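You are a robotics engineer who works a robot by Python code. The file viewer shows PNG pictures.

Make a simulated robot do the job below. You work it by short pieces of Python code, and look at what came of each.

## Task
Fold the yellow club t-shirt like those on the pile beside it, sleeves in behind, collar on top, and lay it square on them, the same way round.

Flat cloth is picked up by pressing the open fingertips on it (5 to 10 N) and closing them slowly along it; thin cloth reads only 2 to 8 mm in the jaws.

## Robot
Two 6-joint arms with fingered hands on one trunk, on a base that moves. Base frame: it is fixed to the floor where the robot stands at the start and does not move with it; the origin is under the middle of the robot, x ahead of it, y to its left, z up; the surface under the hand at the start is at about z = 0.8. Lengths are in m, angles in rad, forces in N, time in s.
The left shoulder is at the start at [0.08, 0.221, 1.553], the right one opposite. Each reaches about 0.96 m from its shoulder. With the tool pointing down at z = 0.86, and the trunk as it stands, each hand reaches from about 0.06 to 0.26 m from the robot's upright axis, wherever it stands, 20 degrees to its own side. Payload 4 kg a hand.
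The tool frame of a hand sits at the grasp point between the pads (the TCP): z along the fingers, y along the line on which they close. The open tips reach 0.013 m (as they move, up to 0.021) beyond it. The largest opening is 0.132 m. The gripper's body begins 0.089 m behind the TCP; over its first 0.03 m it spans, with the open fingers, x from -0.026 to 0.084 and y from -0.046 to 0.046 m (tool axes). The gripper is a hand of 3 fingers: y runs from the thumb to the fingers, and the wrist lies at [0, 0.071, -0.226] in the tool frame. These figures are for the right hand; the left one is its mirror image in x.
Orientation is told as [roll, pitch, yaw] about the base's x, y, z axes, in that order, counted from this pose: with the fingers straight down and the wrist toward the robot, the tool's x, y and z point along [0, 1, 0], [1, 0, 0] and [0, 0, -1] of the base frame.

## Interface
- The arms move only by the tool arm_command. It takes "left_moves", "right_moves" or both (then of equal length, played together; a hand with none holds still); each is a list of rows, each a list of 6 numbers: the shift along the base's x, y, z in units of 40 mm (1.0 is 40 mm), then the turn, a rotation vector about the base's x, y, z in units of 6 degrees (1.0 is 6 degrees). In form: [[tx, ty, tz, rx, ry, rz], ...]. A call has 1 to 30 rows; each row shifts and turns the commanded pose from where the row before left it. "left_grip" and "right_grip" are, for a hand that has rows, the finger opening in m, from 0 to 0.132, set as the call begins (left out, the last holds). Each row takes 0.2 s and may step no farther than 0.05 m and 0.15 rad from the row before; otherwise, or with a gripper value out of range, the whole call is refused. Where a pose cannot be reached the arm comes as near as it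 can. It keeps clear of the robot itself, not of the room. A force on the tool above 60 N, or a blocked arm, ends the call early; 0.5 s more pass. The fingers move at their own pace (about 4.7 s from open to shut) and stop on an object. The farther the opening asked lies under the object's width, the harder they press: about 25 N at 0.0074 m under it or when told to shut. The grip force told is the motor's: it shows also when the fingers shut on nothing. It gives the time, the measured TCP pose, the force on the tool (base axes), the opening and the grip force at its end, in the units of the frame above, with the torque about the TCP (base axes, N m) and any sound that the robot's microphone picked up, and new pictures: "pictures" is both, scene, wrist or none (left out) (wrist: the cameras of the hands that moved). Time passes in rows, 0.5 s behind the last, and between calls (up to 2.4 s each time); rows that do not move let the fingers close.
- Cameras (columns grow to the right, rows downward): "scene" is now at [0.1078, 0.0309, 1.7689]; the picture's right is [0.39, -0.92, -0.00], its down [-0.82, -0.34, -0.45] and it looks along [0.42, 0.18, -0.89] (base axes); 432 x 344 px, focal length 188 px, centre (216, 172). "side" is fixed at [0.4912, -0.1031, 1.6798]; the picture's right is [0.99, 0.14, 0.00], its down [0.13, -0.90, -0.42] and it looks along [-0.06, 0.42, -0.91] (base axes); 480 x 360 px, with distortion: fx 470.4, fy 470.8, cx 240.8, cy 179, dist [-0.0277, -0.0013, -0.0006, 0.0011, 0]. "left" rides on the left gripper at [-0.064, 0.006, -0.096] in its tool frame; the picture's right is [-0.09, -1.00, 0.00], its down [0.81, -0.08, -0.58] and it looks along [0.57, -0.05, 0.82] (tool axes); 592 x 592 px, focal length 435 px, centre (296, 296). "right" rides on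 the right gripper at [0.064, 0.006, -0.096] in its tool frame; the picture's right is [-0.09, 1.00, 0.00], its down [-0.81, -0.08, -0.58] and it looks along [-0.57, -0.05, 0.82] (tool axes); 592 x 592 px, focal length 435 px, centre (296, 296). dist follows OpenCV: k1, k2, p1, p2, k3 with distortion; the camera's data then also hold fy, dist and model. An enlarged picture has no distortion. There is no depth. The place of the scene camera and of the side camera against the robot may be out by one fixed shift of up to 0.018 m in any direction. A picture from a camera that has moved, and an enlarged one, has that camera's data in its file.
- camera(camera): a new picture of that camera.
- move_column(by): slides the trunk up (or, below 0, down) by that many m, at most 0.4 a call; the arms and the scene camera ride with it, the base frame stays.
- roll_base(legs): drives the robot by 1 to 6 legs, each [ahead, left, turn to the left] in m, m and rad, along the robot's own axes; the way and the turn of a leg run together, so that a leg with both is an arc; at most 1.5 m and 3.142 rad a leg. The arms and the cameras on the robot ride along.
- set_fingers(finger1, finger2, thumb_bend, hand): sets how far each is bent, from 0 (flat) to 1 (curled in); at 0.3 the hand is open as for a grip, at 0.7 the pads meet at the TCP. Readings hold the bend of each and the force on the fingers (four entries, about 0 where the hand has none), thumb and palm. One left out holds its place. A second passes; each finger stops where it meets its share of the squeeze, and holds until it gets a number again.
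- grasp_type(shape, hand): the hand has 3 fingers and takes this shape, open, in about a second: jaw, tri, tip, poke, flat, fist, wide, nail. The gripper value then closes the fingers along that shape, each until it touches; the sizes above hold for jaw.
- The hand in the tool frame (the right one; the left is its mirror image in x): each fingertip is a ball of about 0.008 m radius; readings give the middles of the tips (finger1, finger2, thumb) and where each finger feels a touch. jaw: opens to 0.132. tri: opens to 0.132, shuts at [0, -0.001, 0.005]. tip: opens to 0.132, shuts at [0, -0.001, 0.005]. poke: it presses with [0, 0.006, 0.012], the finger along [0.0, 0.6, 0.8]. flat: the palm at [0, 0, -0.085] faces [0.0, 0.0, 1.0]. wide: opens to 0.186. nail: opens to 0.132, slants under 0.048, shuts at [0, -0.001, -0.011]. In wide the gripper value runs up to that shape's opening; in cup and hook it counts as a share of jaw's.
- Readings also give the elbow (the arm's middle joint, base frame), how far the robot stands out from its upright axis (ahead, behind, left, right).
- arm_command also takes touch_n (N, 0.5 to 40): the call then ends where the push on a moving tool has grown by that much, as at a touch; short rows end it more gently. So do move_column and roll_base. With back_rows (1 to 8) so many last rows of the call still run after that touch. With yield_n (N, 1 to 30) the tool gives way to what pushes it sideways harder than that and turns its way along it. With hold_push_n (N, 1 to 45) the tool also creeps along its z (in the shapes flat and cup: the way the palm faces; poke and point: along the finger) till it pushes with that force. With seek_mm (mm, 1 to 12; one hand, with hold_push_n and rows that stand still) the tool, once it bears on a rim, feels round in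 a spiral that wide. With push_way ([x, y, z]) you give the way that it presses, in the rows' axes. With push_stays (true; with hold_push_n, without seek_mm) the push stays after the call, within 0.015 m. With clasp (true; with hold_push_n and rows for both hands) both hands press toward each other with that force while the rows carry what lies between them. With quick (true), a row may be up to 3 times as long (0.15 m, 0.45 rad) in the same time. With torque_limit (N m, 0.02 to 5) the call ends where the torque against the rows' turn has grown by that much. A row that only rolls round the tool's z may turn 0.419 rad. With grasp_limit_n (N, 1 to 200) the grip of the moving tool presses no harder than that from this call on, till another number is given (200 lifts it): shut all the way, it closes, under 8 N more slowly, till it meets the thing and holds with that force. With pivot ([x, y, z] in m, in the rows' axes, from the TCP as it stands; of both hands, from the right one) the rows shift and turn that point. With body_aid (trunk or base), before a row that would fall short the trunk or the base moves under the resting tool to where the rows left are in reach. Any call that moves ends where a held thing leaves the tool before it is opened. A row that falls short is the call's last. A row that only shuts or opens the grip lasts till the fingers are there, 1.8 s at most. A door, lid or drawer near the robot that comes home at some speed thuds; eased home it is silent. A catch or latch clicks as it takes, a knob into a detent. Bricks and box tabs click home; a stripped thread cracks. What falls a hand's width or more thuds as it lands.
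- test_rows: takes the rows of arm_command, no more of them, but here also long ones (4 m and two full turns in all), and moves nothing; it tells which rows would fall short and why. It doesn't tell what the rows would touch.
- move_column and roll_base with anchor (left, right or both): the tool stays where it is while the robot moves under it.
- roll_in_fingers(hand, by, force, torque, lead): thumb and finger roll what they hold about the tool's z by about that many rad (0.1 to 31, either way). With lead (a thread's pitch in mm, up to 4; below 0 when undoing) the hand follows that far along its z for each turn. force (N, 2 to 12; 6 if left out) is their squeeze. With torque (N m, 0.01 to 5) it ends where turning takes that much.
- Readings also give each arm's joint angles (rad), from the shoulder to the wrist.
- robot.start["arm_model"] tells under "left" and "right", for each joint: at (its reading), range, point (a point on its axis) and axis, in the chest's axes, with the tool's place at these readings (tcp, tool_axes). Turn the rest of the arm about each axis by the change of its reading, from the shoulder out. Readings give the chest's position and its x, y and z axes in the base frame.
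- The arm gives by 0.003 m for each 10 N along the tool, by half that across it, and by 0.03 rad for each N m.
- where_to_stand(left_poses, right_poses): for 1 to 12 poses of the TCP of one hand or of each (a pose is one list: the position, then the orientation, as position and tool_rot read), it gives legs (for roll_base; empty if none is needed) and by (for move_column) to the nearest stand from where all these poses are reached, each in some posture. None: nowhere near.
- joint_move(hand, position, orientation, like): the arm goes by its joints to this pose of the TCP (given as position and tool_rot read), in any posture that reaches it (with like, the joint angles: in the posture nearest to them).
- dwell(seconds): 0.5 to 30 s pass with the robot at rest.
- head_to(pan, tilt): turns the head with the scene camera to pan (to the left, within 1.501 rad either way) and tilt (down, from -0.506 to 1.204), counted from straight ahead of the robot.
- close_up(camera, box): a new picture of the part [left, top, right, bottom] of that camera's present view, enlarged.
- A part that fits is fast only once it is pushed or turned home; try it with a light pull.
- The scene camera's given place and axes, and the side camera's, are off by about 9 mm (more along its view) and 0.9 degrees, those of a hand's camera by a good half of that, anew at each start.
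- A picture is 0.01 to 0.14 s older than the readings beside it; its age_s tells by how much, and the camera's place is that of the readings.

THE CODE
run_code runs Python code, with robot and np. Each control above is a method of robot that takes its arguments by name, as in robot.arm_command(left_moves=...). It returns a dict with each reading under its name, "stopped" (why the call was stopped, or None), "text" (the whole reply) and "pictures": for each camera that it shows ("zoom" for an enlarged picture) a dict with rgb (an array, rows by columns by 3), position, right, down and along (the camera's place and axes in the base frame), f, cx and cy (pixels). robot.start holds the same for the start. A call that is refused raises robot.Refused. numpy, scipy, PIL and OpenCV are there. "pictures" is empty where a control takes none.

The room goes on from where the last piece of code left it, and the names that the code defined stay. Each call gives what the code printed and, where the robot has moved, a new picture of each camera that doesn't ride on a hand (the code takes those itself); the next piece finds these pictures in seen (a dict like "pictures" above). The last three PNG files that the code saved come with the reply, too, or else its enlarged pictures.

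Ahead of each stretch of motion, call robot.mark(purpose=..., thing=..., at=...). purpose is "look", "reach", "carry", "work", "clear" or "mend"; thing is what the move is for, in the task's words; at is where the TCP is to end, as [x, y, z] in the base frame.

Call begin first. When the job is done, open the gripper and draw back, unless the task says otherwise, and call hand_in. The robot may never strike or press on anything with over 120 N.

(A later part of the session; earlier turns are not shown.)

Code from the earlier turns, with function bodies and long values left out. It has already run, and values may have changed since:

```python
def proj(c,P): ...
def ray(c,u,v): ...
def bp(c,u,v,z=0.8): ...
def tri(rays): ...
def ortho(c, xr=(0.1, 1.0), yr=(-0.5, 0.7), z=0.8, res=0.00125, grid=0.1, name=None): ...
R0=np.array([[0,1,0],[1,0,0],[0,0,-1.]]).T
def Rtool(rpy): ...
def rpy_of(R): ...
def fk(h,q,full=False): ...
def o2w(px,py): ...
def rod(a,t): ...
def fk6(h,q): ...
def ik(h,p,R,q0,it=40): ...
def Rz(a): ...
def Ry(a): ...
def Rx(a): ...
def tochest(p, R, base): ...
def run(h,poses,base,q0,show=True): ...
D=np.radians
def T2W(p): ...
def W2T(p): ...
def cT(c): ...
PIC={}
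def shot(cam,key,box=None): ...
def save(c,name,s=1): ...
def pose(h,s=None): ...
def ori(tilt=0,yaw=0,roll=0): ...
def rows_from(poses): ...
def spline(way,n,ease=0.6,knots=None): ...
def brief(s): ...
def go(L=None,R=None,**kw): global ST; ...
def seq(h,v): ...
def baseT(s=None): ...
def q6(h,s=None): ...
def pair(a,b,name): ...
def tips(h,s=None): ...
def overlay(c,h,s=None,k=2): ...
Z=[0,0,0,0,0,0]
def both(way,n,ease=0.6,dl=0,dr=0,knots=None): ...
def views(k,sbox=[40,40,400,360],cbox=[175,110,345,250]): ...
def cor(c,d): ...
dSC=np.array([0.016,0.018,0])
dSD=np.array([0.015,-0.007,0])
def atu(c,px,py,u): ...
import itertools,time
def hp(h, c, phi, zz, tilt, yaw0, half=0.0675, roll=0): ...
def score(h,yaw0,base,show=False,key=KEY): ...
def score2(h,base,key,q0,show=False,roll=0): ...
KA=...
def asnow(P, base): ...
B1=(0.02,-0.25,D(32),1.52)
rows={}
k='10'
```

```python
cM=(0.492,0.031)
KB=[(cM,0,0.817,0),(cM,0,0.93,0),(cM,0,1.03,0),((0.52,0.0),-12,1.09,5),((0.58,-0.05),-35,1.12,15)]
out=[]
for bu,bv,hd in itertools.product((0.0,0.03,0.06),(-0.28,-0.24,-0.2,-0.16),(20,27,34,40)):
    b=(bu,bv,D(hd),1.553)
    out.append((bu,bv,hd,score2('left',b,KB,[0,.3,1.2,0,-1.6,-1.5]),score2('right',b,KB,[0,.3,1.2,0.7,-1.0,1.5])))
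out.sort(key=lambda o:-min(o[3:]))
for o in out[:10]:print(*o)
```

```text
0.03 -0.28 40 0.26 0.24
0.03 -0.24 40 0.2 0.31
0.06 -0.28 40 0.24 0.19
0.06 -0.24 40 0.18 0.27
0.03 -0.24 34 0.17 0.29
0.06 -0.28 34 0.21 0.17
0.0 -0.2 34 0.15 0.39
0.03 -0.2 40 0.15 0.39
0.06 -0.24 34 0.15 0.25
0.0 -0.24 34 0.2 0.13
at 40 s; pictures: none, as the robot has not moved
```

```python
B1=(0.02,-0.235,D(36),1.5532);HALF=0.069
rows={}
for h in('left','right'):
    p0,Ra=pose(h)
    top=asnow(hp(h,cM,0,0.905,0,-90,half=HALF+0.004),B1)
    mid=(p0+top[0])/2*[1,1,0]+[0.0,0,0.912]
    path=spline([(p0,Ra),(mid,Ry(-D(20))@Rz(D(-60))@R0),top],20,ease=0.35,knots=np.array([0,0.5,1.0]))
    print(h,top[0].round(3),[round(o[2],2) for o in run(h,path,baseT(),q6(h),show=False)])
    rows[h]=rows_from(path);print(np.linalg.norm(np.array(rows[h])[:,3:],axis=1).max()*D(6))
t=robot.test_rows(left_moves=rows['left'],right_moves=rows['right'])['text'];print(t)
def leg_to(B):
    b=baseT();dh=B[2]-b[2];d=Rz(-b[2])[:2,:2]@(np.array(B[:2])-np.array(b[:2]))
    al=(Rz(-dh/2)[:2,:2]@d)/np.sinc(dh/2/np.pi);return [float(al[0]),float(al[1]),float(dh)]
print(leg_to(B1))
if 'short' not in t:
    robot.mark(purpose='reach',thing='yellow club t-shirt',at=T2W([cM[0]-HALF,cM[1],0.82]).round(3).tolist())
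    s=go(rows['left'],rows['right'],left_grip=0.052,right_grip=0.052)
    if s['stopped'] is None:
        ST=robot.roll_base(legs=[leg_to(B1)]);brief(ST);print(baseT())
        k='11';shot('left','l'+k);shot('right','r'+k);pair(PIC['l'+k],PIC['r'+k],'a.png')
        pair(ortho(PIC['l11'],xr=(0.35,0.65),yr=(-0.12,0.18),z=0.81,res=0.0005,grid=0.02),ortho(PIC['r11'],xr=(0.35,0.65),yr=(-0.12,0.18),z=0.81,res=0.0005,grid=0.02),'b.png')
```

```text
left [0.352 0.002 0.905] [np.float64(0.37), np.float64(0.34), np.float64(0.32), np.float64(0.29), np.float64(0.27), np.float64(0.24), np.float64(0.22), np.float64(0.2), np.float64(0.18), np.float64(0.17), np.float64(0.17), np.float64(0.19), np.float64(0.21), np.float64(0.24), np.float64(0.27), np.float64(0.3), np.float64(0.33), np.float64(0.37), np.float64(0.4), np.float64(0.43), np.float64(0.46)]
0.14371786882609253
right [ 0.47  -0.085  0.905] [np.float64(0.36), np.float64(0.34), np.float64(0.33), np.float64(0.31), np.float64(0.3), np.float64(0.3), np.float64(0.31), np.float64(0.32), np.float64(0.35), np.float64(0.39), np.float64(0.43), np.float64(0.49), np.float64(0.55), np.float64(0.62), np.float64(0.68), np.float64(0.74), np.float64(0.8), np.float64(0.85), np.float64(0.9), np.float64(0.94), np.float64(0.87)]
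0.14371786882609253
every row is in reach
left fingertips at the last pose, as now bent (base frame): [[0.311, 0.102, 0.9], [0.334, 0.096, 0.9], [0.337, 0.15, 0.9]]
right fingertips at the last pose, as now bent (base frame): [[0.475, 0.055, 0.899], [0.452, 0.062, 0.9], [0.478, 0.11, 0.901]]
[0.062211939995391444, -0.2947839343098437, 0.6306203688728076]
t 45.0 stopped None chest z 1.5532
left [0.352  0.0012 0.9055] rpy [-3.000e-01 -1.000e-01 -1.261e+02] F [ 2.4 -0.5 -0.5] w 0.0507 gf 0.0 ff [0.0, 0.0, 0.0, 0.0, 0.0, 0.0] q [-0.705, 0.248, 0.0, 1.237, -0.695, -1.557, -1.461]
right [ 0.4696 -0.0848  0.9049] rpy [   0.    -0.2 -126.1] F [-0.5 -0.7  1. ] w 0.0507 gf 0.1 ff [0.1, 0.1, 0.0, 0.0, 0.0, 0.0] q [-0.115, 0.276, 0.0, 1.199, 0.576, -1.038, 2.129]
t 47.3 stopped None chest z 1.5533
left [0.419  0.0342 0.9057] rpy [ -0.2  -0.2 -89.8] F [ 1.4  0.7 -0.3] w 0.0507 gf 0.2 ff [0.0, 0.1, 0.1, 0.1, 0.0, 0.1] q [-0.705, 0.246, 0.0, 1.239, -0.695, -1.557, -1.459]
right [0.5647 0.0342 0.9057] rpy [  0.2  -0.3 -89.9] F [-0.7 -0.4 -0.5] w 0.0507 gf 0.0 ff [0.0, 0.0, 0.0, 0.0, 0.0, 0.0] q [-0.117, 0.274, 0.0, 1.203, 0.574, -1.038, 2.129]
(np.float64(0.021606857005295077), np.float64(-0.23328581982270744), np.float64(0.634698161845151), 1.5533)
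at 47 s; pictures: scene, side, a.png, b.png
```

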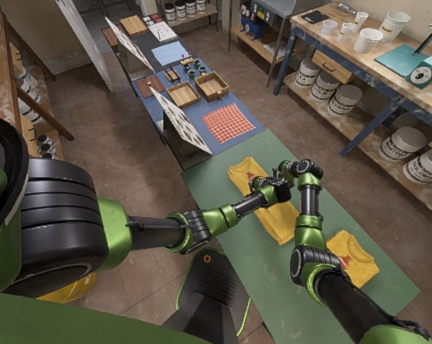

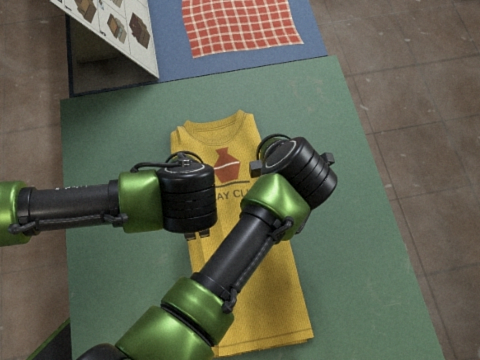

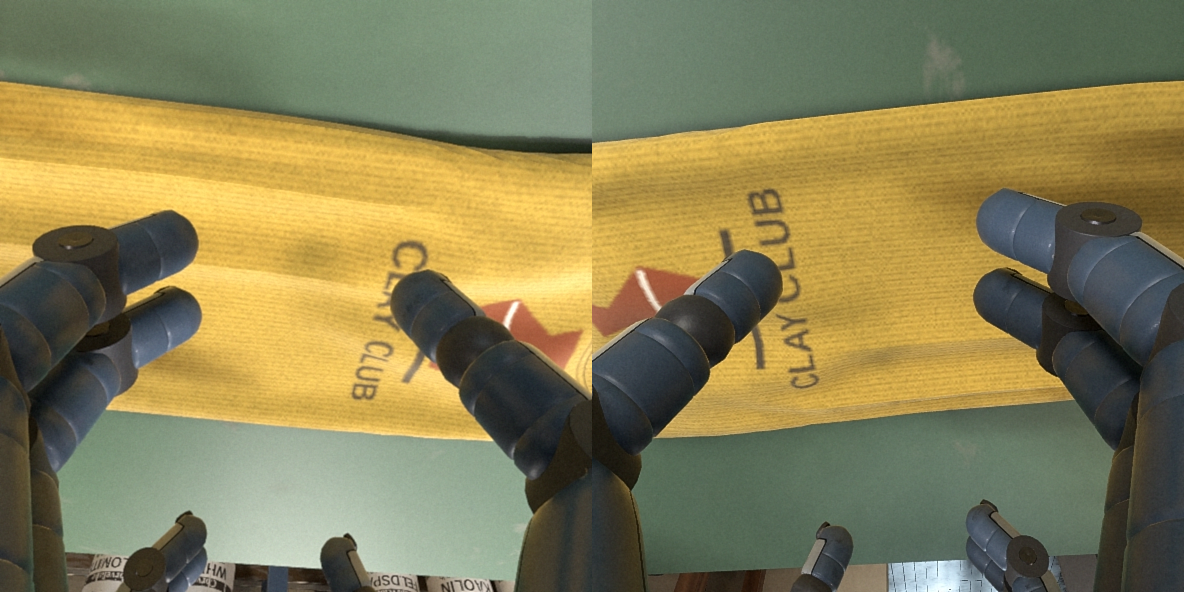

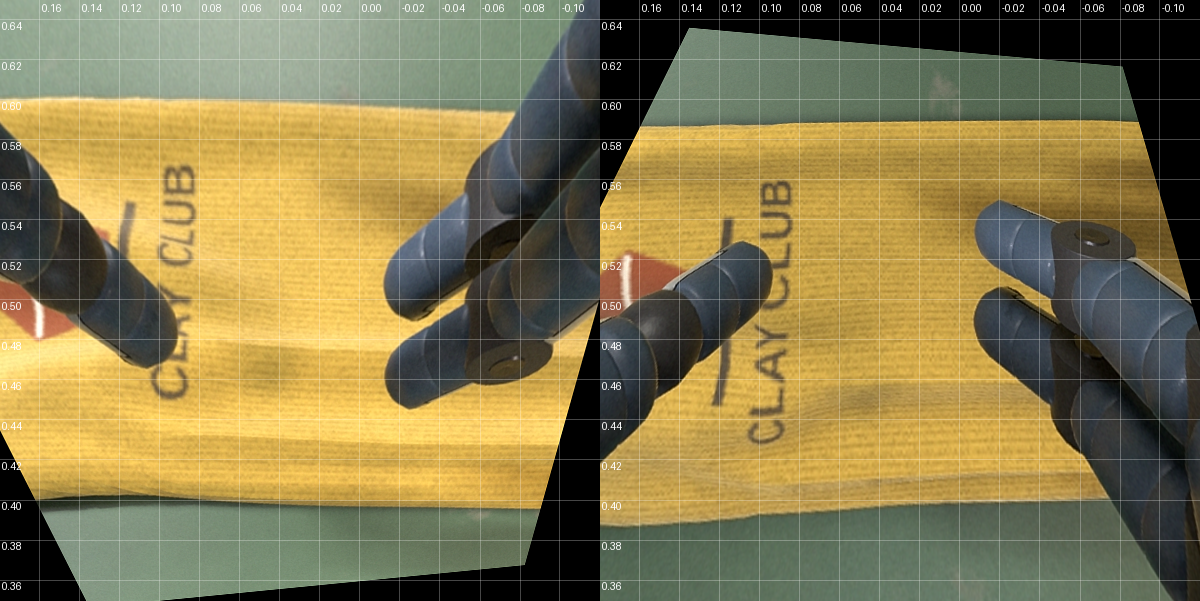

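```python
cM=(0.492,0.036)
rows={h:rows_from(spline([pose(h),hp(h,cM,0,0.8215,0,-90,half=HALF)],8,ease=0.8)) for h in('left','right')}
t=robot.test_rows(left_moves=rows['left'],right_moves=rows['right'])['text'];print(t.split('\n')[0])
if 'short' not in t:
    robot.mark(purpose='reach',thing='yellow club t-shirt',at=T2W([cM[0]-HALF,cM[1],0.818]).round(3).tolist())
    s=go(rows['left'],rows['right'])
    if s['stopped'] is None:
        s=go([Z]*7,[Z]*7,hold_push_n=7);print(s['left_mean force'],s['right_mean force'])
    k='12';shot('left','l'+k);shot('right','r'+k);pair(PIC['l'+k],PIC['r'+k],'a.png')
```

```text
every row is in reach
t 50.1 stopped None chest z 1.5533
left [0.4253 0.0352 0.8206] rpy [ -0.3  -0.1 -89.8] F [1.6 0.5 0.3] w 0.0503 gf 0.0 ff [0.1, 0.0, 0.0, 0.1, 0.0, 0.0] q [-0.698, 0.368, 0.0, 0.798, -0.724, -1.309, -1.253]
right [0.5627 0.0358 0.8204] rpy [  0.1  -0.2 -89.9] F [-0.1 -0.2  1.5] w 0.0507 gf 0.0 ff [0.0, 0.0, 0.0, 0.1, 0.0, 0.0] q [-0.127, 0.386, 0.0, 0.771, 0.723, -0.777, 1.895]
t 52.2 stopped None chest z 1.5533
left [0.4257 0.0354 0.8173] rpy [ -0.2  -0.2 -89.8] F [1.4 0.4 8.6] w 0.0514 gf 0.1 ff [0.0, 0.0, 0.0, 0.0, 0.0, 0.0] q [-0.696, 0.38, 0.0, 0.766, -0.728, -1.292, -1.241]
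right [0.5627 0.0364 0.8177] rpy [  0.   -0.3 -89.9] F [-0.3 -1.5  5.6] w 0.0533 gf 0.0 ff [0.0, 0.0, 0.0, 0.0, 0.0, 0.0] q [-0.127, 0.4, 0.0, 0.737, 0.733, -0.763, 1.88]
[1.71, 0.93, 4.96] [0.15, -0.96, 4.82]
at 52 s; pictures: scene, side, a.png
```

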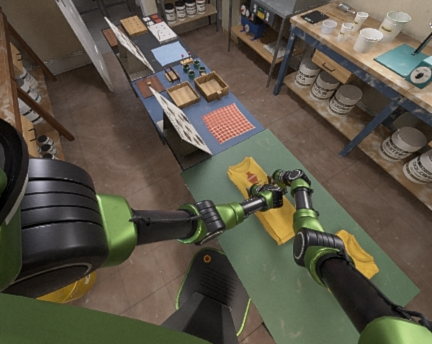

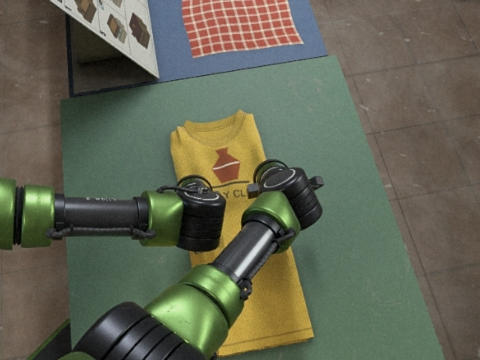

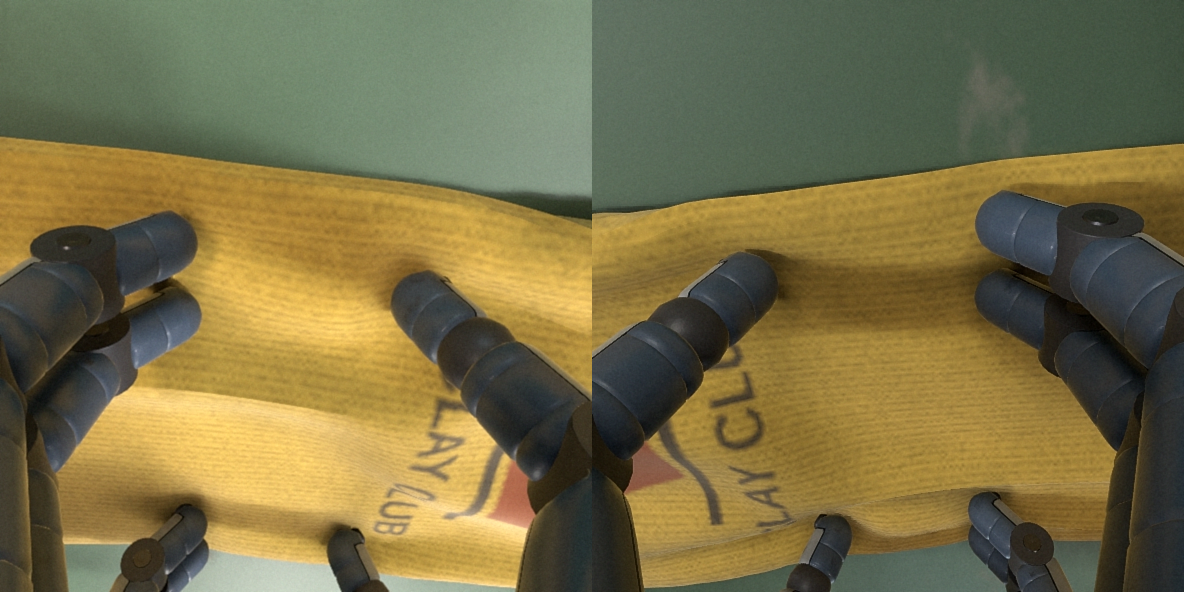

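```python
robot.mark(purpose='work',thing='yellow club t-shirt',at=T2W([cM[0]-HALF,cM[1],0.817]).round(3).tolist())
s=go([Z]*10,[Z]*10,hold_push_n=7,left_grip=0.0,right_grip=0.0)
print(s['left_fingertips'],s['right_fingertips'])
k='13';shot('left','l'+k);shot('right','r'+k);pair(PIC['l'+k],PIC['r'+k],'a.png')
shot('side','side13',[100,90,380,360]);save(PIC['side13'],'b.png',2)
shot('scene','sc13',[215,145,320,255]);save(PIC['sc13'],'c.png',2)
```

```text
t 57.5 stopped None chest z 1.5533
left [0.4264 0.0349 0.8179] rpy [ -0.2  -0.1 -89.8] F [ 2. -0.  7.] w 0.0026 gf 25.2 ff [0.1, 0.0, 0.0, 0.0, 0.0, 0.1] q [-0.698, 0.384, 0.0, 0.763, -0.728, -1.293, -1.241]
right [0.5632 0.0366 0.8185] rpy [  0.2  -0.1 -89.8] F [-1.2 -0.7  7. ] w 0.0 gf 25.0 ff [0.0, 0.1, 0.0, 0.0, 0.1, 0.0] q [-0.127, 0.398, 0.0, 0.742, 0.737, -0.764, 1.876]
[[-0.0118, 0.0065, 0.0057], [0.0116, 0.0059, 0.0044], [0.0003, -0.0141, 0.0036]] [[0.0116, 0.0071, 0.0057], [-0.0126, 0.007, 0.005], [0.0008, -0.011, 0.0045]]
at 58 s; pictures: scene, side, a.png, b.png, c.png
```

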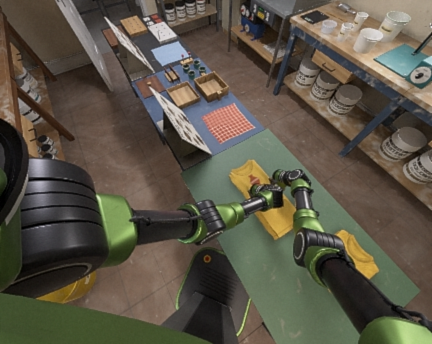

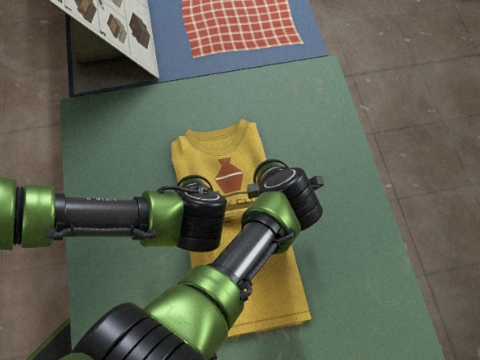

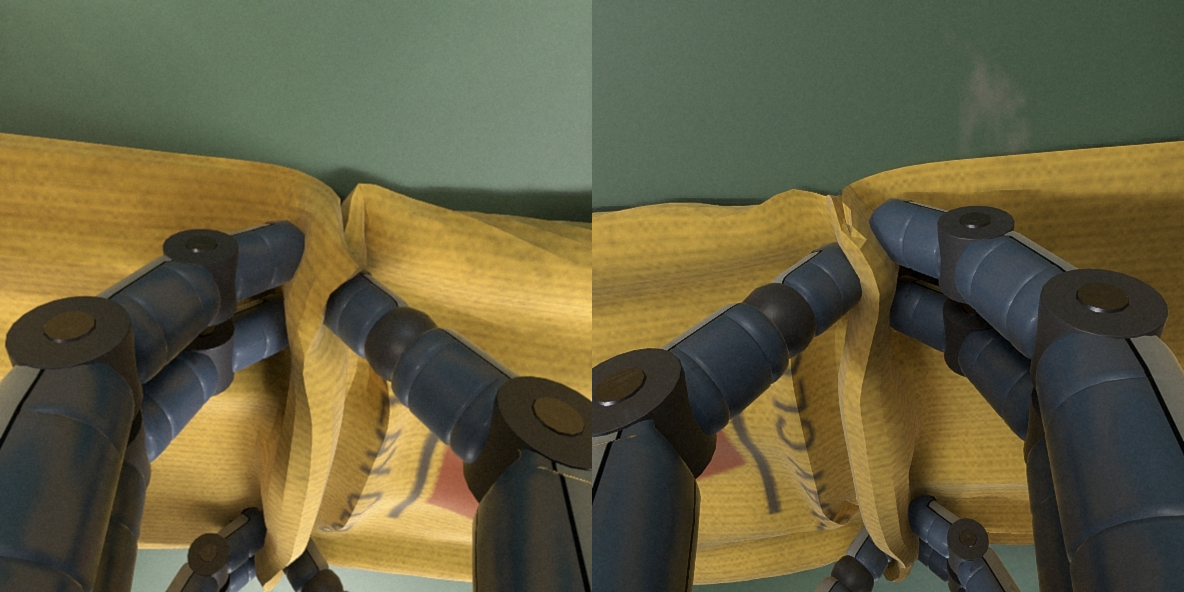

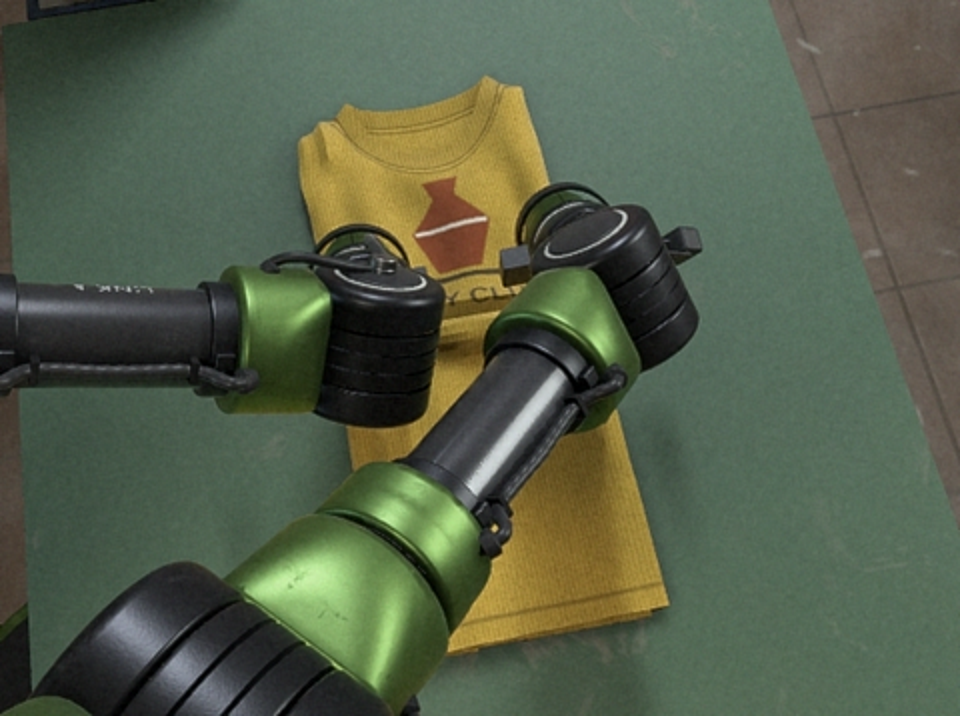

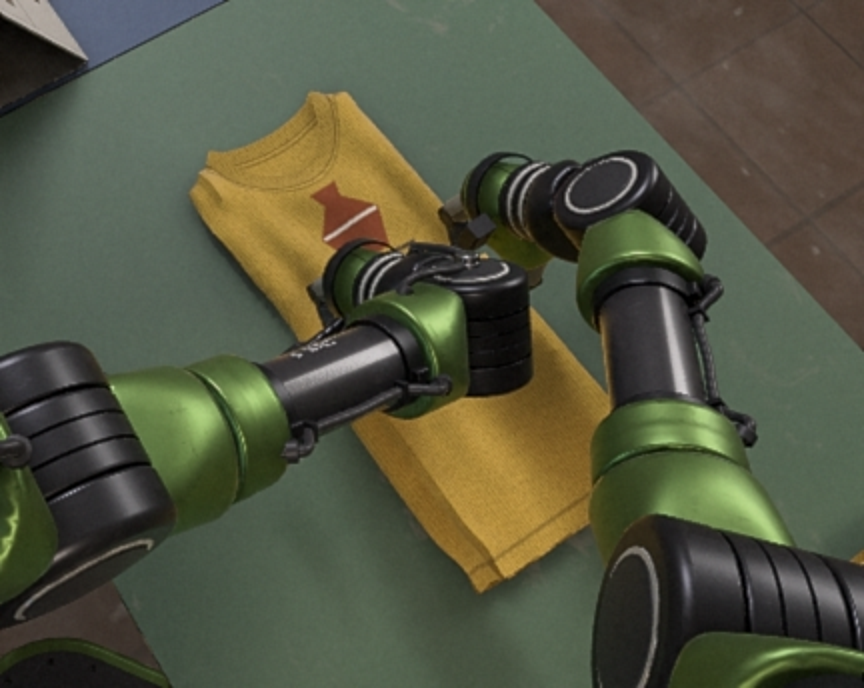

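```python
HALF=(pose('right')[0][0]-pose('left')[0][0])/2;cM=((pose('right')[0][0]+pose('left')[0][0])/2,0.036);print(HALF,cM)
def two(keys,n,ease=0.6,knots=None,half=None):
    rows={}
    for h in('left','right'):
        path=spline([pose(h)]+[hp(h,*k,-90,half=half or HALF) for k in keys],n,ease,knots)
        print(h,'margin',min(round(float(o[2]),2) for o in run(h,path,baseT(),q6(h),show=False)))
        rows[h]=rows_from(path)
    t=robot.test_rows(left_moves=rows['left'],right_moves=rows['right'])['text'];ok='short' not in t
    print(t.split('\n')[0] if ok else t,np.abs(np.array(rows['left'])).max(0))
    return rows['left'],rows['right'],ok
L,R,ok=two([(cM,0,0.93,0),(cM,0,1.02,0),((cM[0]+0.01,0.03),-5,1.07,0)],18,knots=np.array([0,0.44,0.79,1.0]))
if ok:
    robot.mark(purpose='work',thing='yellow club t-shirt',at=T2W([cM[0]-HALF+0.01,0.035,1.07]).round(3).tolist())
    s=go(L,R);views('14',sbox=[80,40,400,340],cbox=[215,130,345,260])
```

```text
0.06838413193851442 (np.float64(0.4947887330202956), 0.036)
left margin 0.17
right margin 0.55
every row is in reach [0.0643 0.0235 0.4837 0.0046 0.0033 0.2072]
t 61.7 stopped None chest z 1.5532
left [0.4355 0.0369 1.0673] rpy [  0.1   0.2 -95.2] F [ 1.8  0.8 -0.6] w 0.0022 gf 25.0 ff [0.0, 0.0, 0.0, 0.2, 0.1, 0.0] q [-0.698, 0.278, 0.0, 1.67, -0.735, -1.838, -1.838]
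right [0.5723 0.0227 1.0673] rpy [ -0.4   0.2 -95. ] F [-0.2 -0.2 -0.2] w 0.0 gf 25.6 ff [0.1, 0.1, 0.0, 0.1, 0.0, 0.0] q [-0.096, 0.267, 0.0, 1.686, 0.468, -1.421, 2.445]
at 62 s; pictures: scene, side, a.png, b.png, c.png
```

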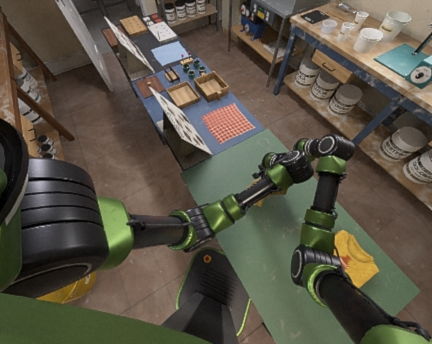

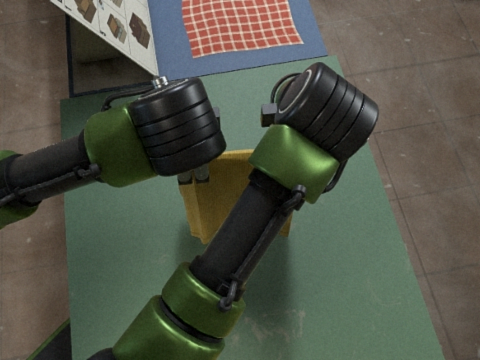

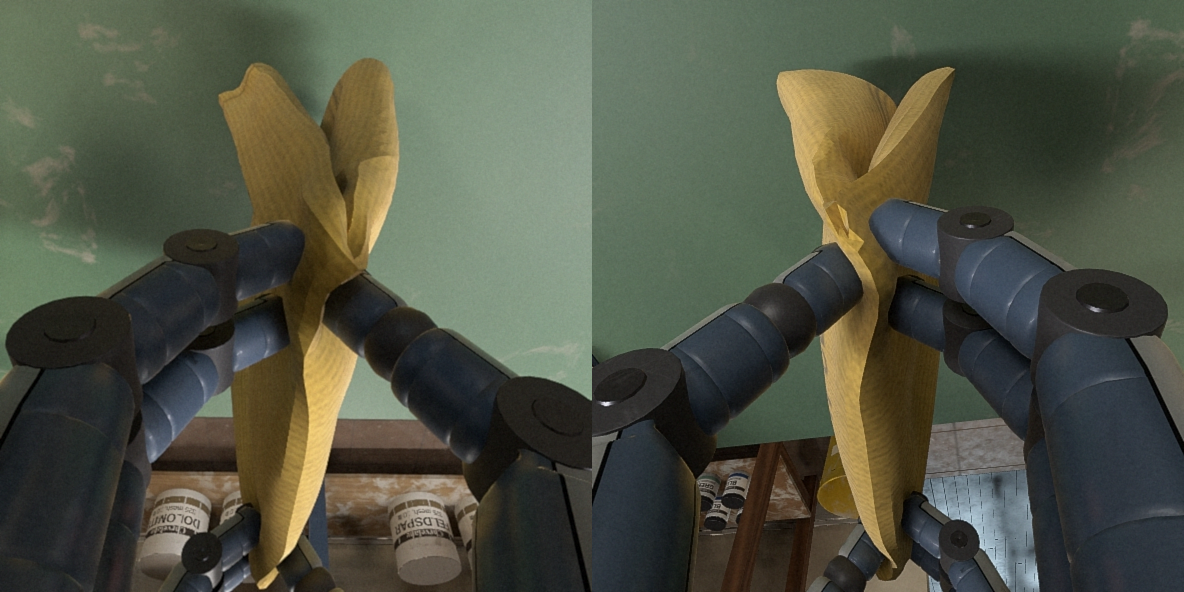

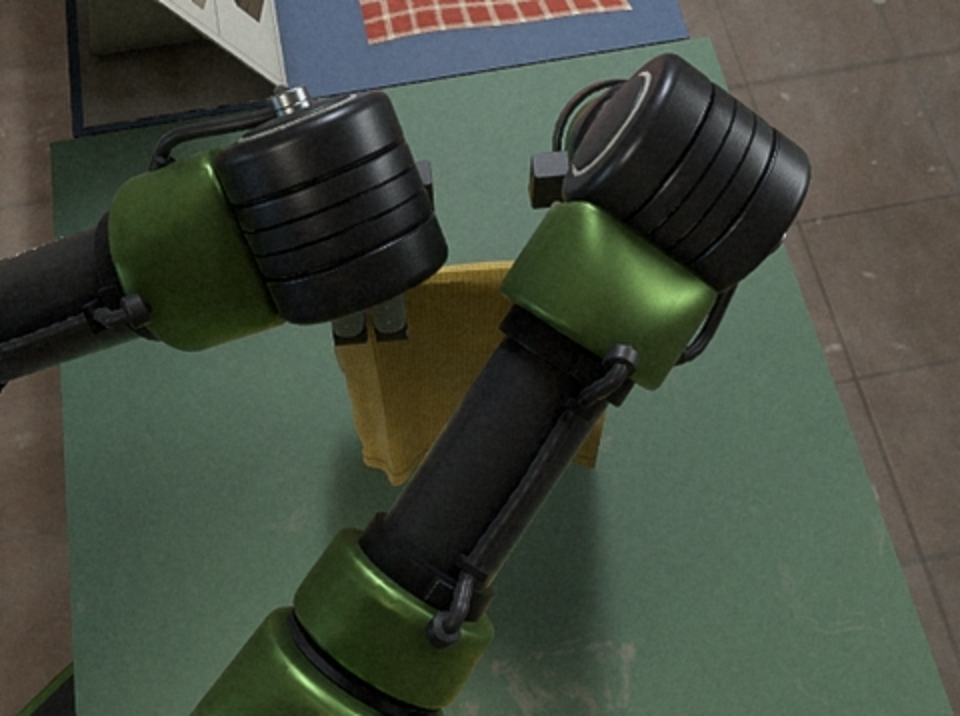

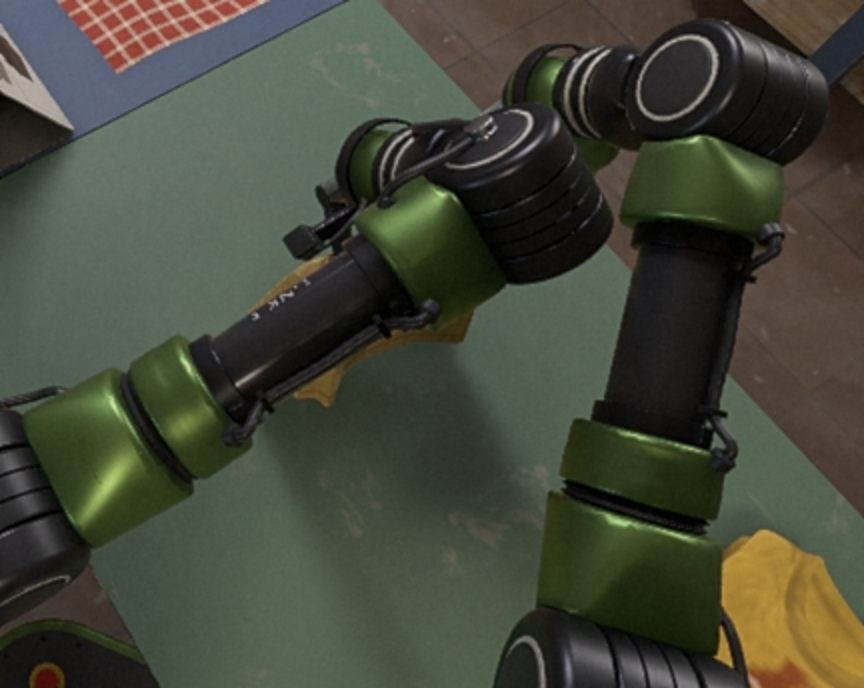

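```python
shot('scene','fl2',[230,200,432,344]);save(PIC['fl2'],'a.png',2)
ortho(cor(PIC['fl'],dSC),xr=(-0.1,0.5),yr=(-1.2,-0.4),z=0.02,res=0.001,grid=0.1,name='b.png')
vP=-0.4025
K2=[((0.745,vP),-90,1.125,25),((0.745,vP),-90,1.09,28),((0.68,vP),-90,1.075,32),((0.61,vP),-90,1.045,36),((0.545,vP),-90,0.995,40),((0.5,vP),-90,0.94,40),((0.475,vP),-90,0.895,40),((0.41,vP),-90,0.97,40)]
out=[]
for bu,bv,hd in itertools.product((-0.08,-0.03,0.02),(-0.36,-0.32,-0.28),(-5,-15,-25)):
    b=(bu,bv,D(hd),1.553);out.append((bu,bv,hd,score2('left',b,K2,[0,.3,1.2,0,-.6,-2.6]),score2('right',b,K2,[0,.3,1.2,0,-.6,-2.6]),score2('right',b,K2,[0,.3,1.2,0,-.6,2.6])))
for o in out:print(*o)
```

```text
-0.08 -0.36 -5 0.36 0.2 -0.58
-0.08 -0.36 -15 0.29 0.18 -0.61
-0.08 -0.36 -25 0.22 -0.77 -0.77
-0.08 -0.32 -5 0.47 0.09 -0.57
-0.08 -0.32 -15 0.39 0.16 -0.59
-0.08 -0.32 -25 0.32 -0.02 -0.64
-0.08 -0.28 -5 0.5 -0.01 -0.57
-0.08 -0.28 -15 0.49 0.02 -0.58
-0.08 -0.28 -25 0.41 -0.02 -0.62
-0.03 -0.36 -5 0.34 0.17 -0.57
-0.03 -0.36 -15 0.28 0.22 -0.58
-0.03 -0.36 -25 0.23 0.28 -0.6
-0.03 -0.32 -5 0.43 0.07 -0.57
-0.03 -0.32 -15 0.38 0.1 -0.57
-0.03 -0.32 -25 0.32 0.14 -0.58
-0.03 -0.28 -5 0.53 -0.01 -0.57
-0.03 -0.28 -15 0.47 -0.0 -0.57
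-0.03 -0.28 -25 0.41 0.01 -0.57
0.02 -0.36 -5 0.34 0.16 -0.57
0.02 -0.36 -15 0.29 0.19 -0.57
0.02 -0.36 -25 0.24 0.21 -0.58
0.02 -0.32 -5 0.43 0.06 -0.57
0.02 -0.32 -15 0.39 0.09 -0.57
0.02 -0.32 -25 0.34 0.1 -0.57
0.02 -0.28 -5 0.51 -0.01 -0.58
0.02 -0.28 -15 0.47 -0.01 -0.57
0.02 -0.28 -25 0.43 -0.0 -0.57
at 62 s; pictures: a.png, b.png
```

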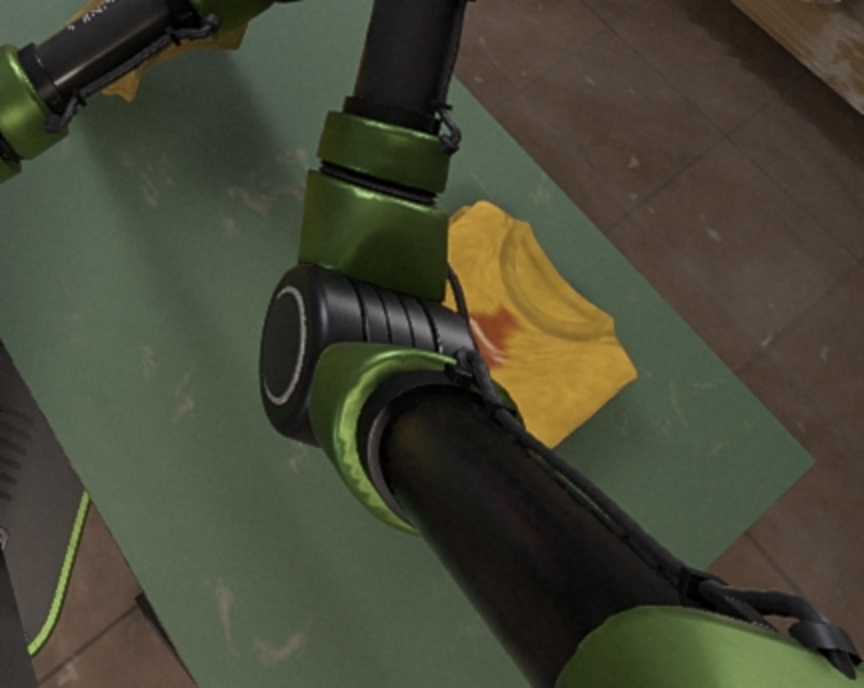

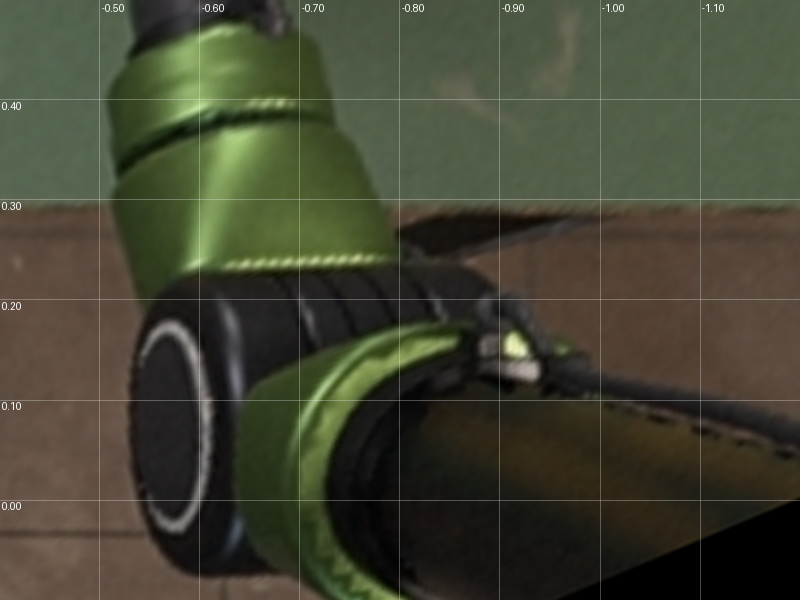

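```python
def evalB(b,key,show=False):
    res_=[]
    for h in('left','right'):
        P=[asnow(hp(h,*k,-90,half=HALF),b) for k in key]
        path=spline([pose(h),P[0]],8,ease=0)[1:]+spline(P,14,ease=0)[1:]
        o=run(h,path,baseT(),q6(h),show=show)
        qs=np.array([x[0] for x in o])
        res_.append(round(float(min((min(m,q[2]-0.35) if e<1e-3 else -e) for q,e,m in o)),2))
        res_.append(round(float(np.abs(qs[:,4]).min()),2))
    return res_
out=[]
for bu,bv,hd in itertools.product((-0.02,0.02,0.06),(-0.235,-0.18,-0.12,-0.06),(-30,-15,0,15,36)):
    out.append((bu,bv,hd,*evalB((bu,bv,D(hd),1.553),K2)))
out.sort(key=lambda o:-min(o[3],o[5]))
print('u v hd  Lmargin L|q6| Rmargin R|q6|')
for o in out[:20]:print(*o)
print([o for o in out if o[:3]==(0.02,-0.235,36)])
```

```text
u v hd  Lmargin L|q6| Rmargin R|q6|
0.02 -0.06 -30 0.26 0.98 0.39 0.46
0.06 -0.06 -30 0.25 1.05 0.34 0.51
0.06 -0.06 -15 0.23 0.97 0.31 0.59
0.02 -0.12 -30 0.26 0.96 0.2 0.33
0.06 -0.12 0 0.27 0.86 0.2 0.55
0.02 -0.12 0 0.24 0.76 0.19 0.5
-0.02 -0.12 -30 0.26 0.89 0.18 0.3
-0.02 -0.12 -15 0.28 0.81 0.18 0.35
0.06 -0.12 -30 0.25 1.03 0.18 0.37
0.02 -0.12 -15 0.27 0.89 0.16 0.38
0.06 -0.12 -15 0.26 0.97 0.16 0.43
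0.06 -0.18 15 0.27 0.73 0.14 0.52
0.02 -0.06 -15 0.12 0.88 0.32 0.54
-0.02 -0.18 -30 0.26 0.86 0.06 0.15
0.06 -0.18 0 0.27 0.86 0.05 0.34
-0.02 -0.18 0 0.28 0.68 0.04 0.26
0.02 -0.18 0 0.28 0.78 0.04 0.29
0.02 -0.18 -30 0.25 0.92 0.03 0.17
0.06 -0.18 -30 0.25 0.98 0.02 0.19
-0.02 -0.18 -15 0.28 0.81 0.01 0.18
[(0.02, -0.235, 36, -0.76, 0.39, -0.3, 0.58)]
at 62 s; pictures: none, as the robot has not moved
```

```python
B2=(0.03,-0.08,D(-28),1.5532)
X=((0.58,vP),-90,1.125,18)
print(evalB(B2,[X]+K2))
rows={};full={}
for h in('left','right'):
    path=spline([pose(h),asnow(hp(h,*X,-90,half=HALF),B2)],10)
    rows[h]=rows_from(path)
    full[h]=rows_from([pose(h)]+[asnow(hp(h,*k,-90,half=HALF),B2) for k in [X]+K2])
t=robot.test_rows(left_moves=rows['left'],right_moves=rows['right'])['text'];print(t.split('\n')[0])
t2=robot.test_rows(left_moves=full['left'],right_moves=full['right'])['text'];print(t2)
print(leg_to(B2))
if 'short' not in t and 'short' not in t2:
    robot.mark(purpose='carry',thing='yellow club t-shirt',at=T2W([0.58,vP+HALF,1.125]).round(3).tolist())
    s=go(rows['left'],rows['right'])
    if s['stopped'] is None:
        ST=robot.roll_base(legs=[leg_to(B2)]);brief(ST);print(baseT())
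        k='15';shot('left','l'+k);shot('right','r'+k);pair(PIC['l'+k],PIC['r'+k],'a.png')
        shot('scene','sc15',[215,110,345,240]);save(PIC['sc15'],'b.png',2)
```

```text
[0.22, 0.99, 0.21, 0.44]
every row is in reach
every row is in reach
left fingertips at the last pose, as now bent (base frame): [[0.378, 0.144, 0.962], [0.402, 0.14, 0.962], [0.391, 0.155, 0.975]]
right fingertips at the last pose, as now bent (base frame): [[0.538, 0.128, 0.961], [0.514, 0.13, 0.962], [0.527, 0.142, 0.974]]
[0.02022591269081397, 0.1609873324826362, -1.1233903524035633]
t 64.9 stopped None chest z 1.5532
left [0.4892 0.1521 1.125 ] rpy [   0.    17.9 -115.6] F [2.  0.2 0.1] w 0.0026 gf 24.8 ff [0.0, 0.0, 0.1, 0.0, 0.0, 0.1] q [-0.565, 0.302, 0.0, 1.714, -0.845, -1.421, -2.22]
right [0.6125 0.0941 1.1251] rpy [ 1.000e-01  1.800e+01 -1.156e+02] F [-1.1 -0.1 -0.3] w 0.0 gf 24.8 ff [0.0, 0.1, 0.1, 0.0, 0.0, 0.0] q [-0.148, 0.293, 0.0, 1.726, 0.333, -1.056, 2.784]
t 68.4 stopped None chest z 1.5532
left [ 0.5756 -0.3324  1.1253] rpy [   0.   18. -180.] F [ 1.7 -1.5 -0.7] w 0.003 gf 25.1 ff [0.0, 0.1, 0.1, 0.0, 0.0, 0.1] q [-0.565, 0.302, 0.0, 1.714, -0.846, -1.421, -2.22]
right [ 0.5763 -0.4686  1.1251] rpy [ 1.00e-01  1.81e+01 -1.80e+02] F [-0.1  1.4 -0.8] w 0.0 gf 25.0 ff [0.0, 0.1, 0.0, 0.0, 0.0, 0.0] q [-0.148, 0.291, 0.0, 1.726, 0.333, -1.056, 2.782]
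(np.float64(0.027586566249828498), np.float64(-0.07588399938421685), np.float64(-0.4913018381548489), 1.5532)
at 70 s; pictures: scene, side, a.png, b.png
```

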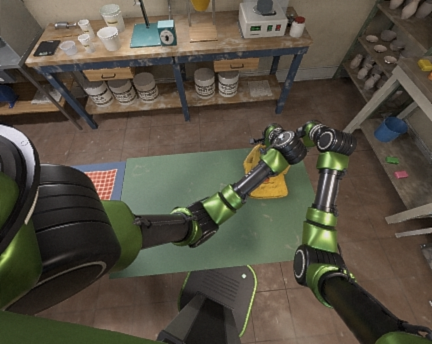

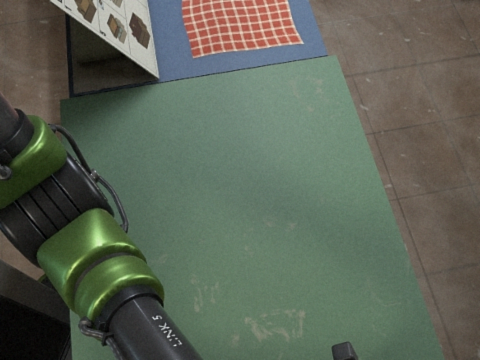

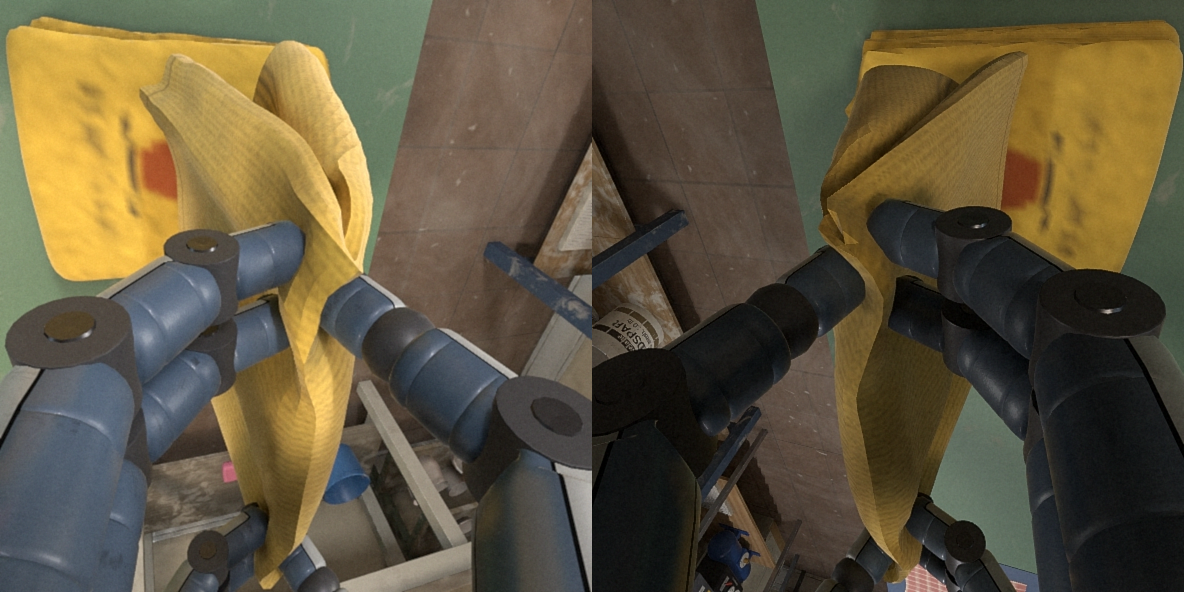

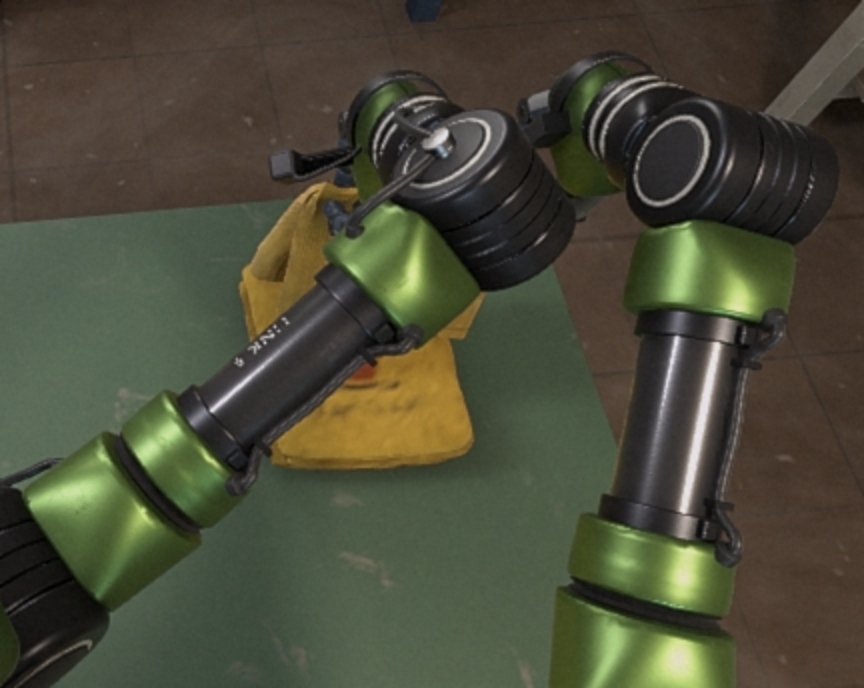

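```python
def hc(c,h):
    c=dict(c)
    c['position']=np.asarray(c['position'])+(-0.0036*np.asarray(c['down']) if h=='left' else 0.0018*np.asarray(c['right']))
    return c
cl=hc(PIC['l15'],'left');cr=hc(PIC['r15'],'right')
print('bar',tri([ray(cl,124,117),ray(cr,1046-592,228)]),tri([ray(cl,137,212),ray(cr,1058-592,137)]))
print('vase foot',tri([ray(cl,143,153),ray(cr,1036-592,199)]),tri([ray(cl,147,189),ray(cr,1040-592,163)]))
kw=dict(xr=(0.40,0.78),yr=(-0.56,-0.24),z=0.857,res=0.0006,grid=0.02)
pair(ortho(cl,**kw),ortho(cr,**kw),'a.png')
```

```text
bar (array([ 0.53120356, -0.35478728,  0.85592328]), [0.0001544399476786858, 0.00015443994767900596]) (array([ 0.53145328, -0.4308567 ,  0.85542665]), [0.0003905179360020061, 0.0003905179360020556])
vase foot (array([ 0.54185009, -0.38107806,  0.85671787]), [0.00020188176800997723, 0.00020188176801003944]) (array([ 0.5418754 , -0.41086271,  0.85562567]), [0.0001094842208260327, 0.00010948422082588552])
at 70 s; pictures: a.png
```

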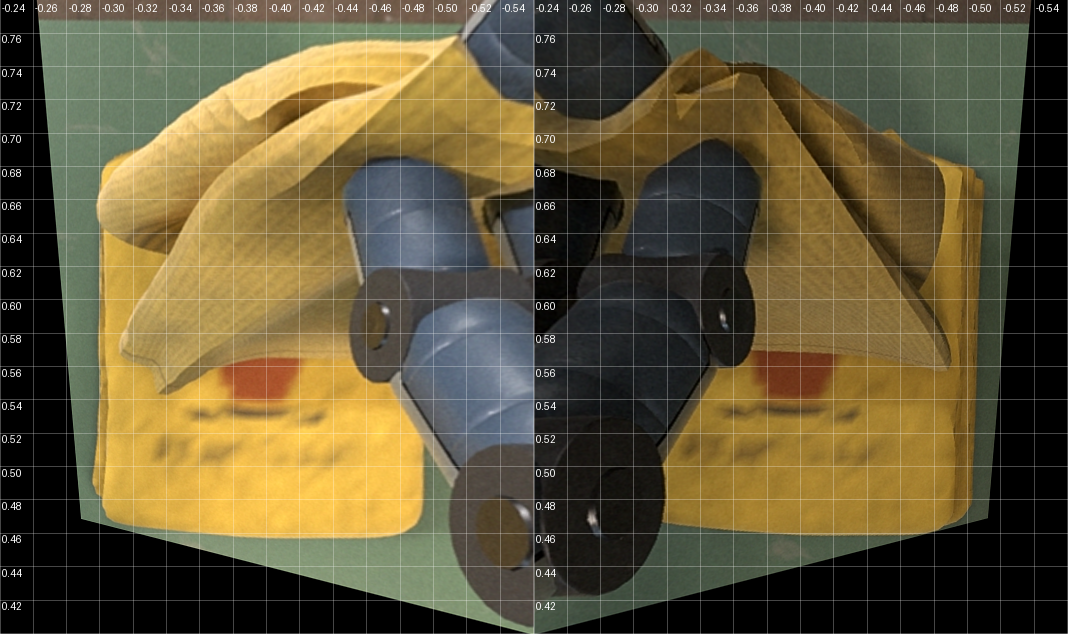

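```python
vP=-0.4025
L,R,ok=two([((0.69,vP),-90,1.118,24),((0.732,vP),-90,1.09,27),((0.722,vP),-90,1.068,29),((0.675,vP),-90,1.06,32),((0.63,vP),-90,1.044,35)],24,ease=0.3,knots=np.array([0,0.33,0.52,0.65,0.83,1.0]))
if ok:
    robot.mark(purpose='carry',thing='yellow club t-shirt',at=T2W([0.63,vP+HALF,1.044]).round(3).tolist())
    s=go(L,R)
    k='16';shot('left','l'+k);shot('right','r'+k);pair(PIC['l'+k],PIC['r'+k],'a.png')
    shot('scene','sc16',[225,115,325,215]);save(PIC['sc16'],'b.png',2)
```

```text
left margin 0.59
right margin 0.22
every row is in reach [0.3319 0.1224 0.2391 0.0479 0.1295 0.0004]
t 75.8 stopped None chest z 1.5532
left [ 0.6289 -0.3349  1.0436] rpy [   0.2   34.9 -179.7] F [ 2.7 -2.  -0.9] w 0.003 gf 25.4 ff [0.0, 0.0, 0.0, 0.1, 0.0, 0.1] q [-0.562, 0.258, 0.0, 1.391, -1.234, -1.1, -1.794]
right [ 0.6299 -0.4715  1.0437] rpy [-1.00e-01  3.47e+01 -1.80e+02] F [0.8 0.1 0. ] w 0.0 gf 25.2 ff [0.1, 0.2, 0.1, 0.0, 0.1, 0.0] q [-0.143, 0.253, 0.0, 1.401, 0.782, -0.492, 2.328]
at 76 s; pictures: scene, side, a.png, b.png
```

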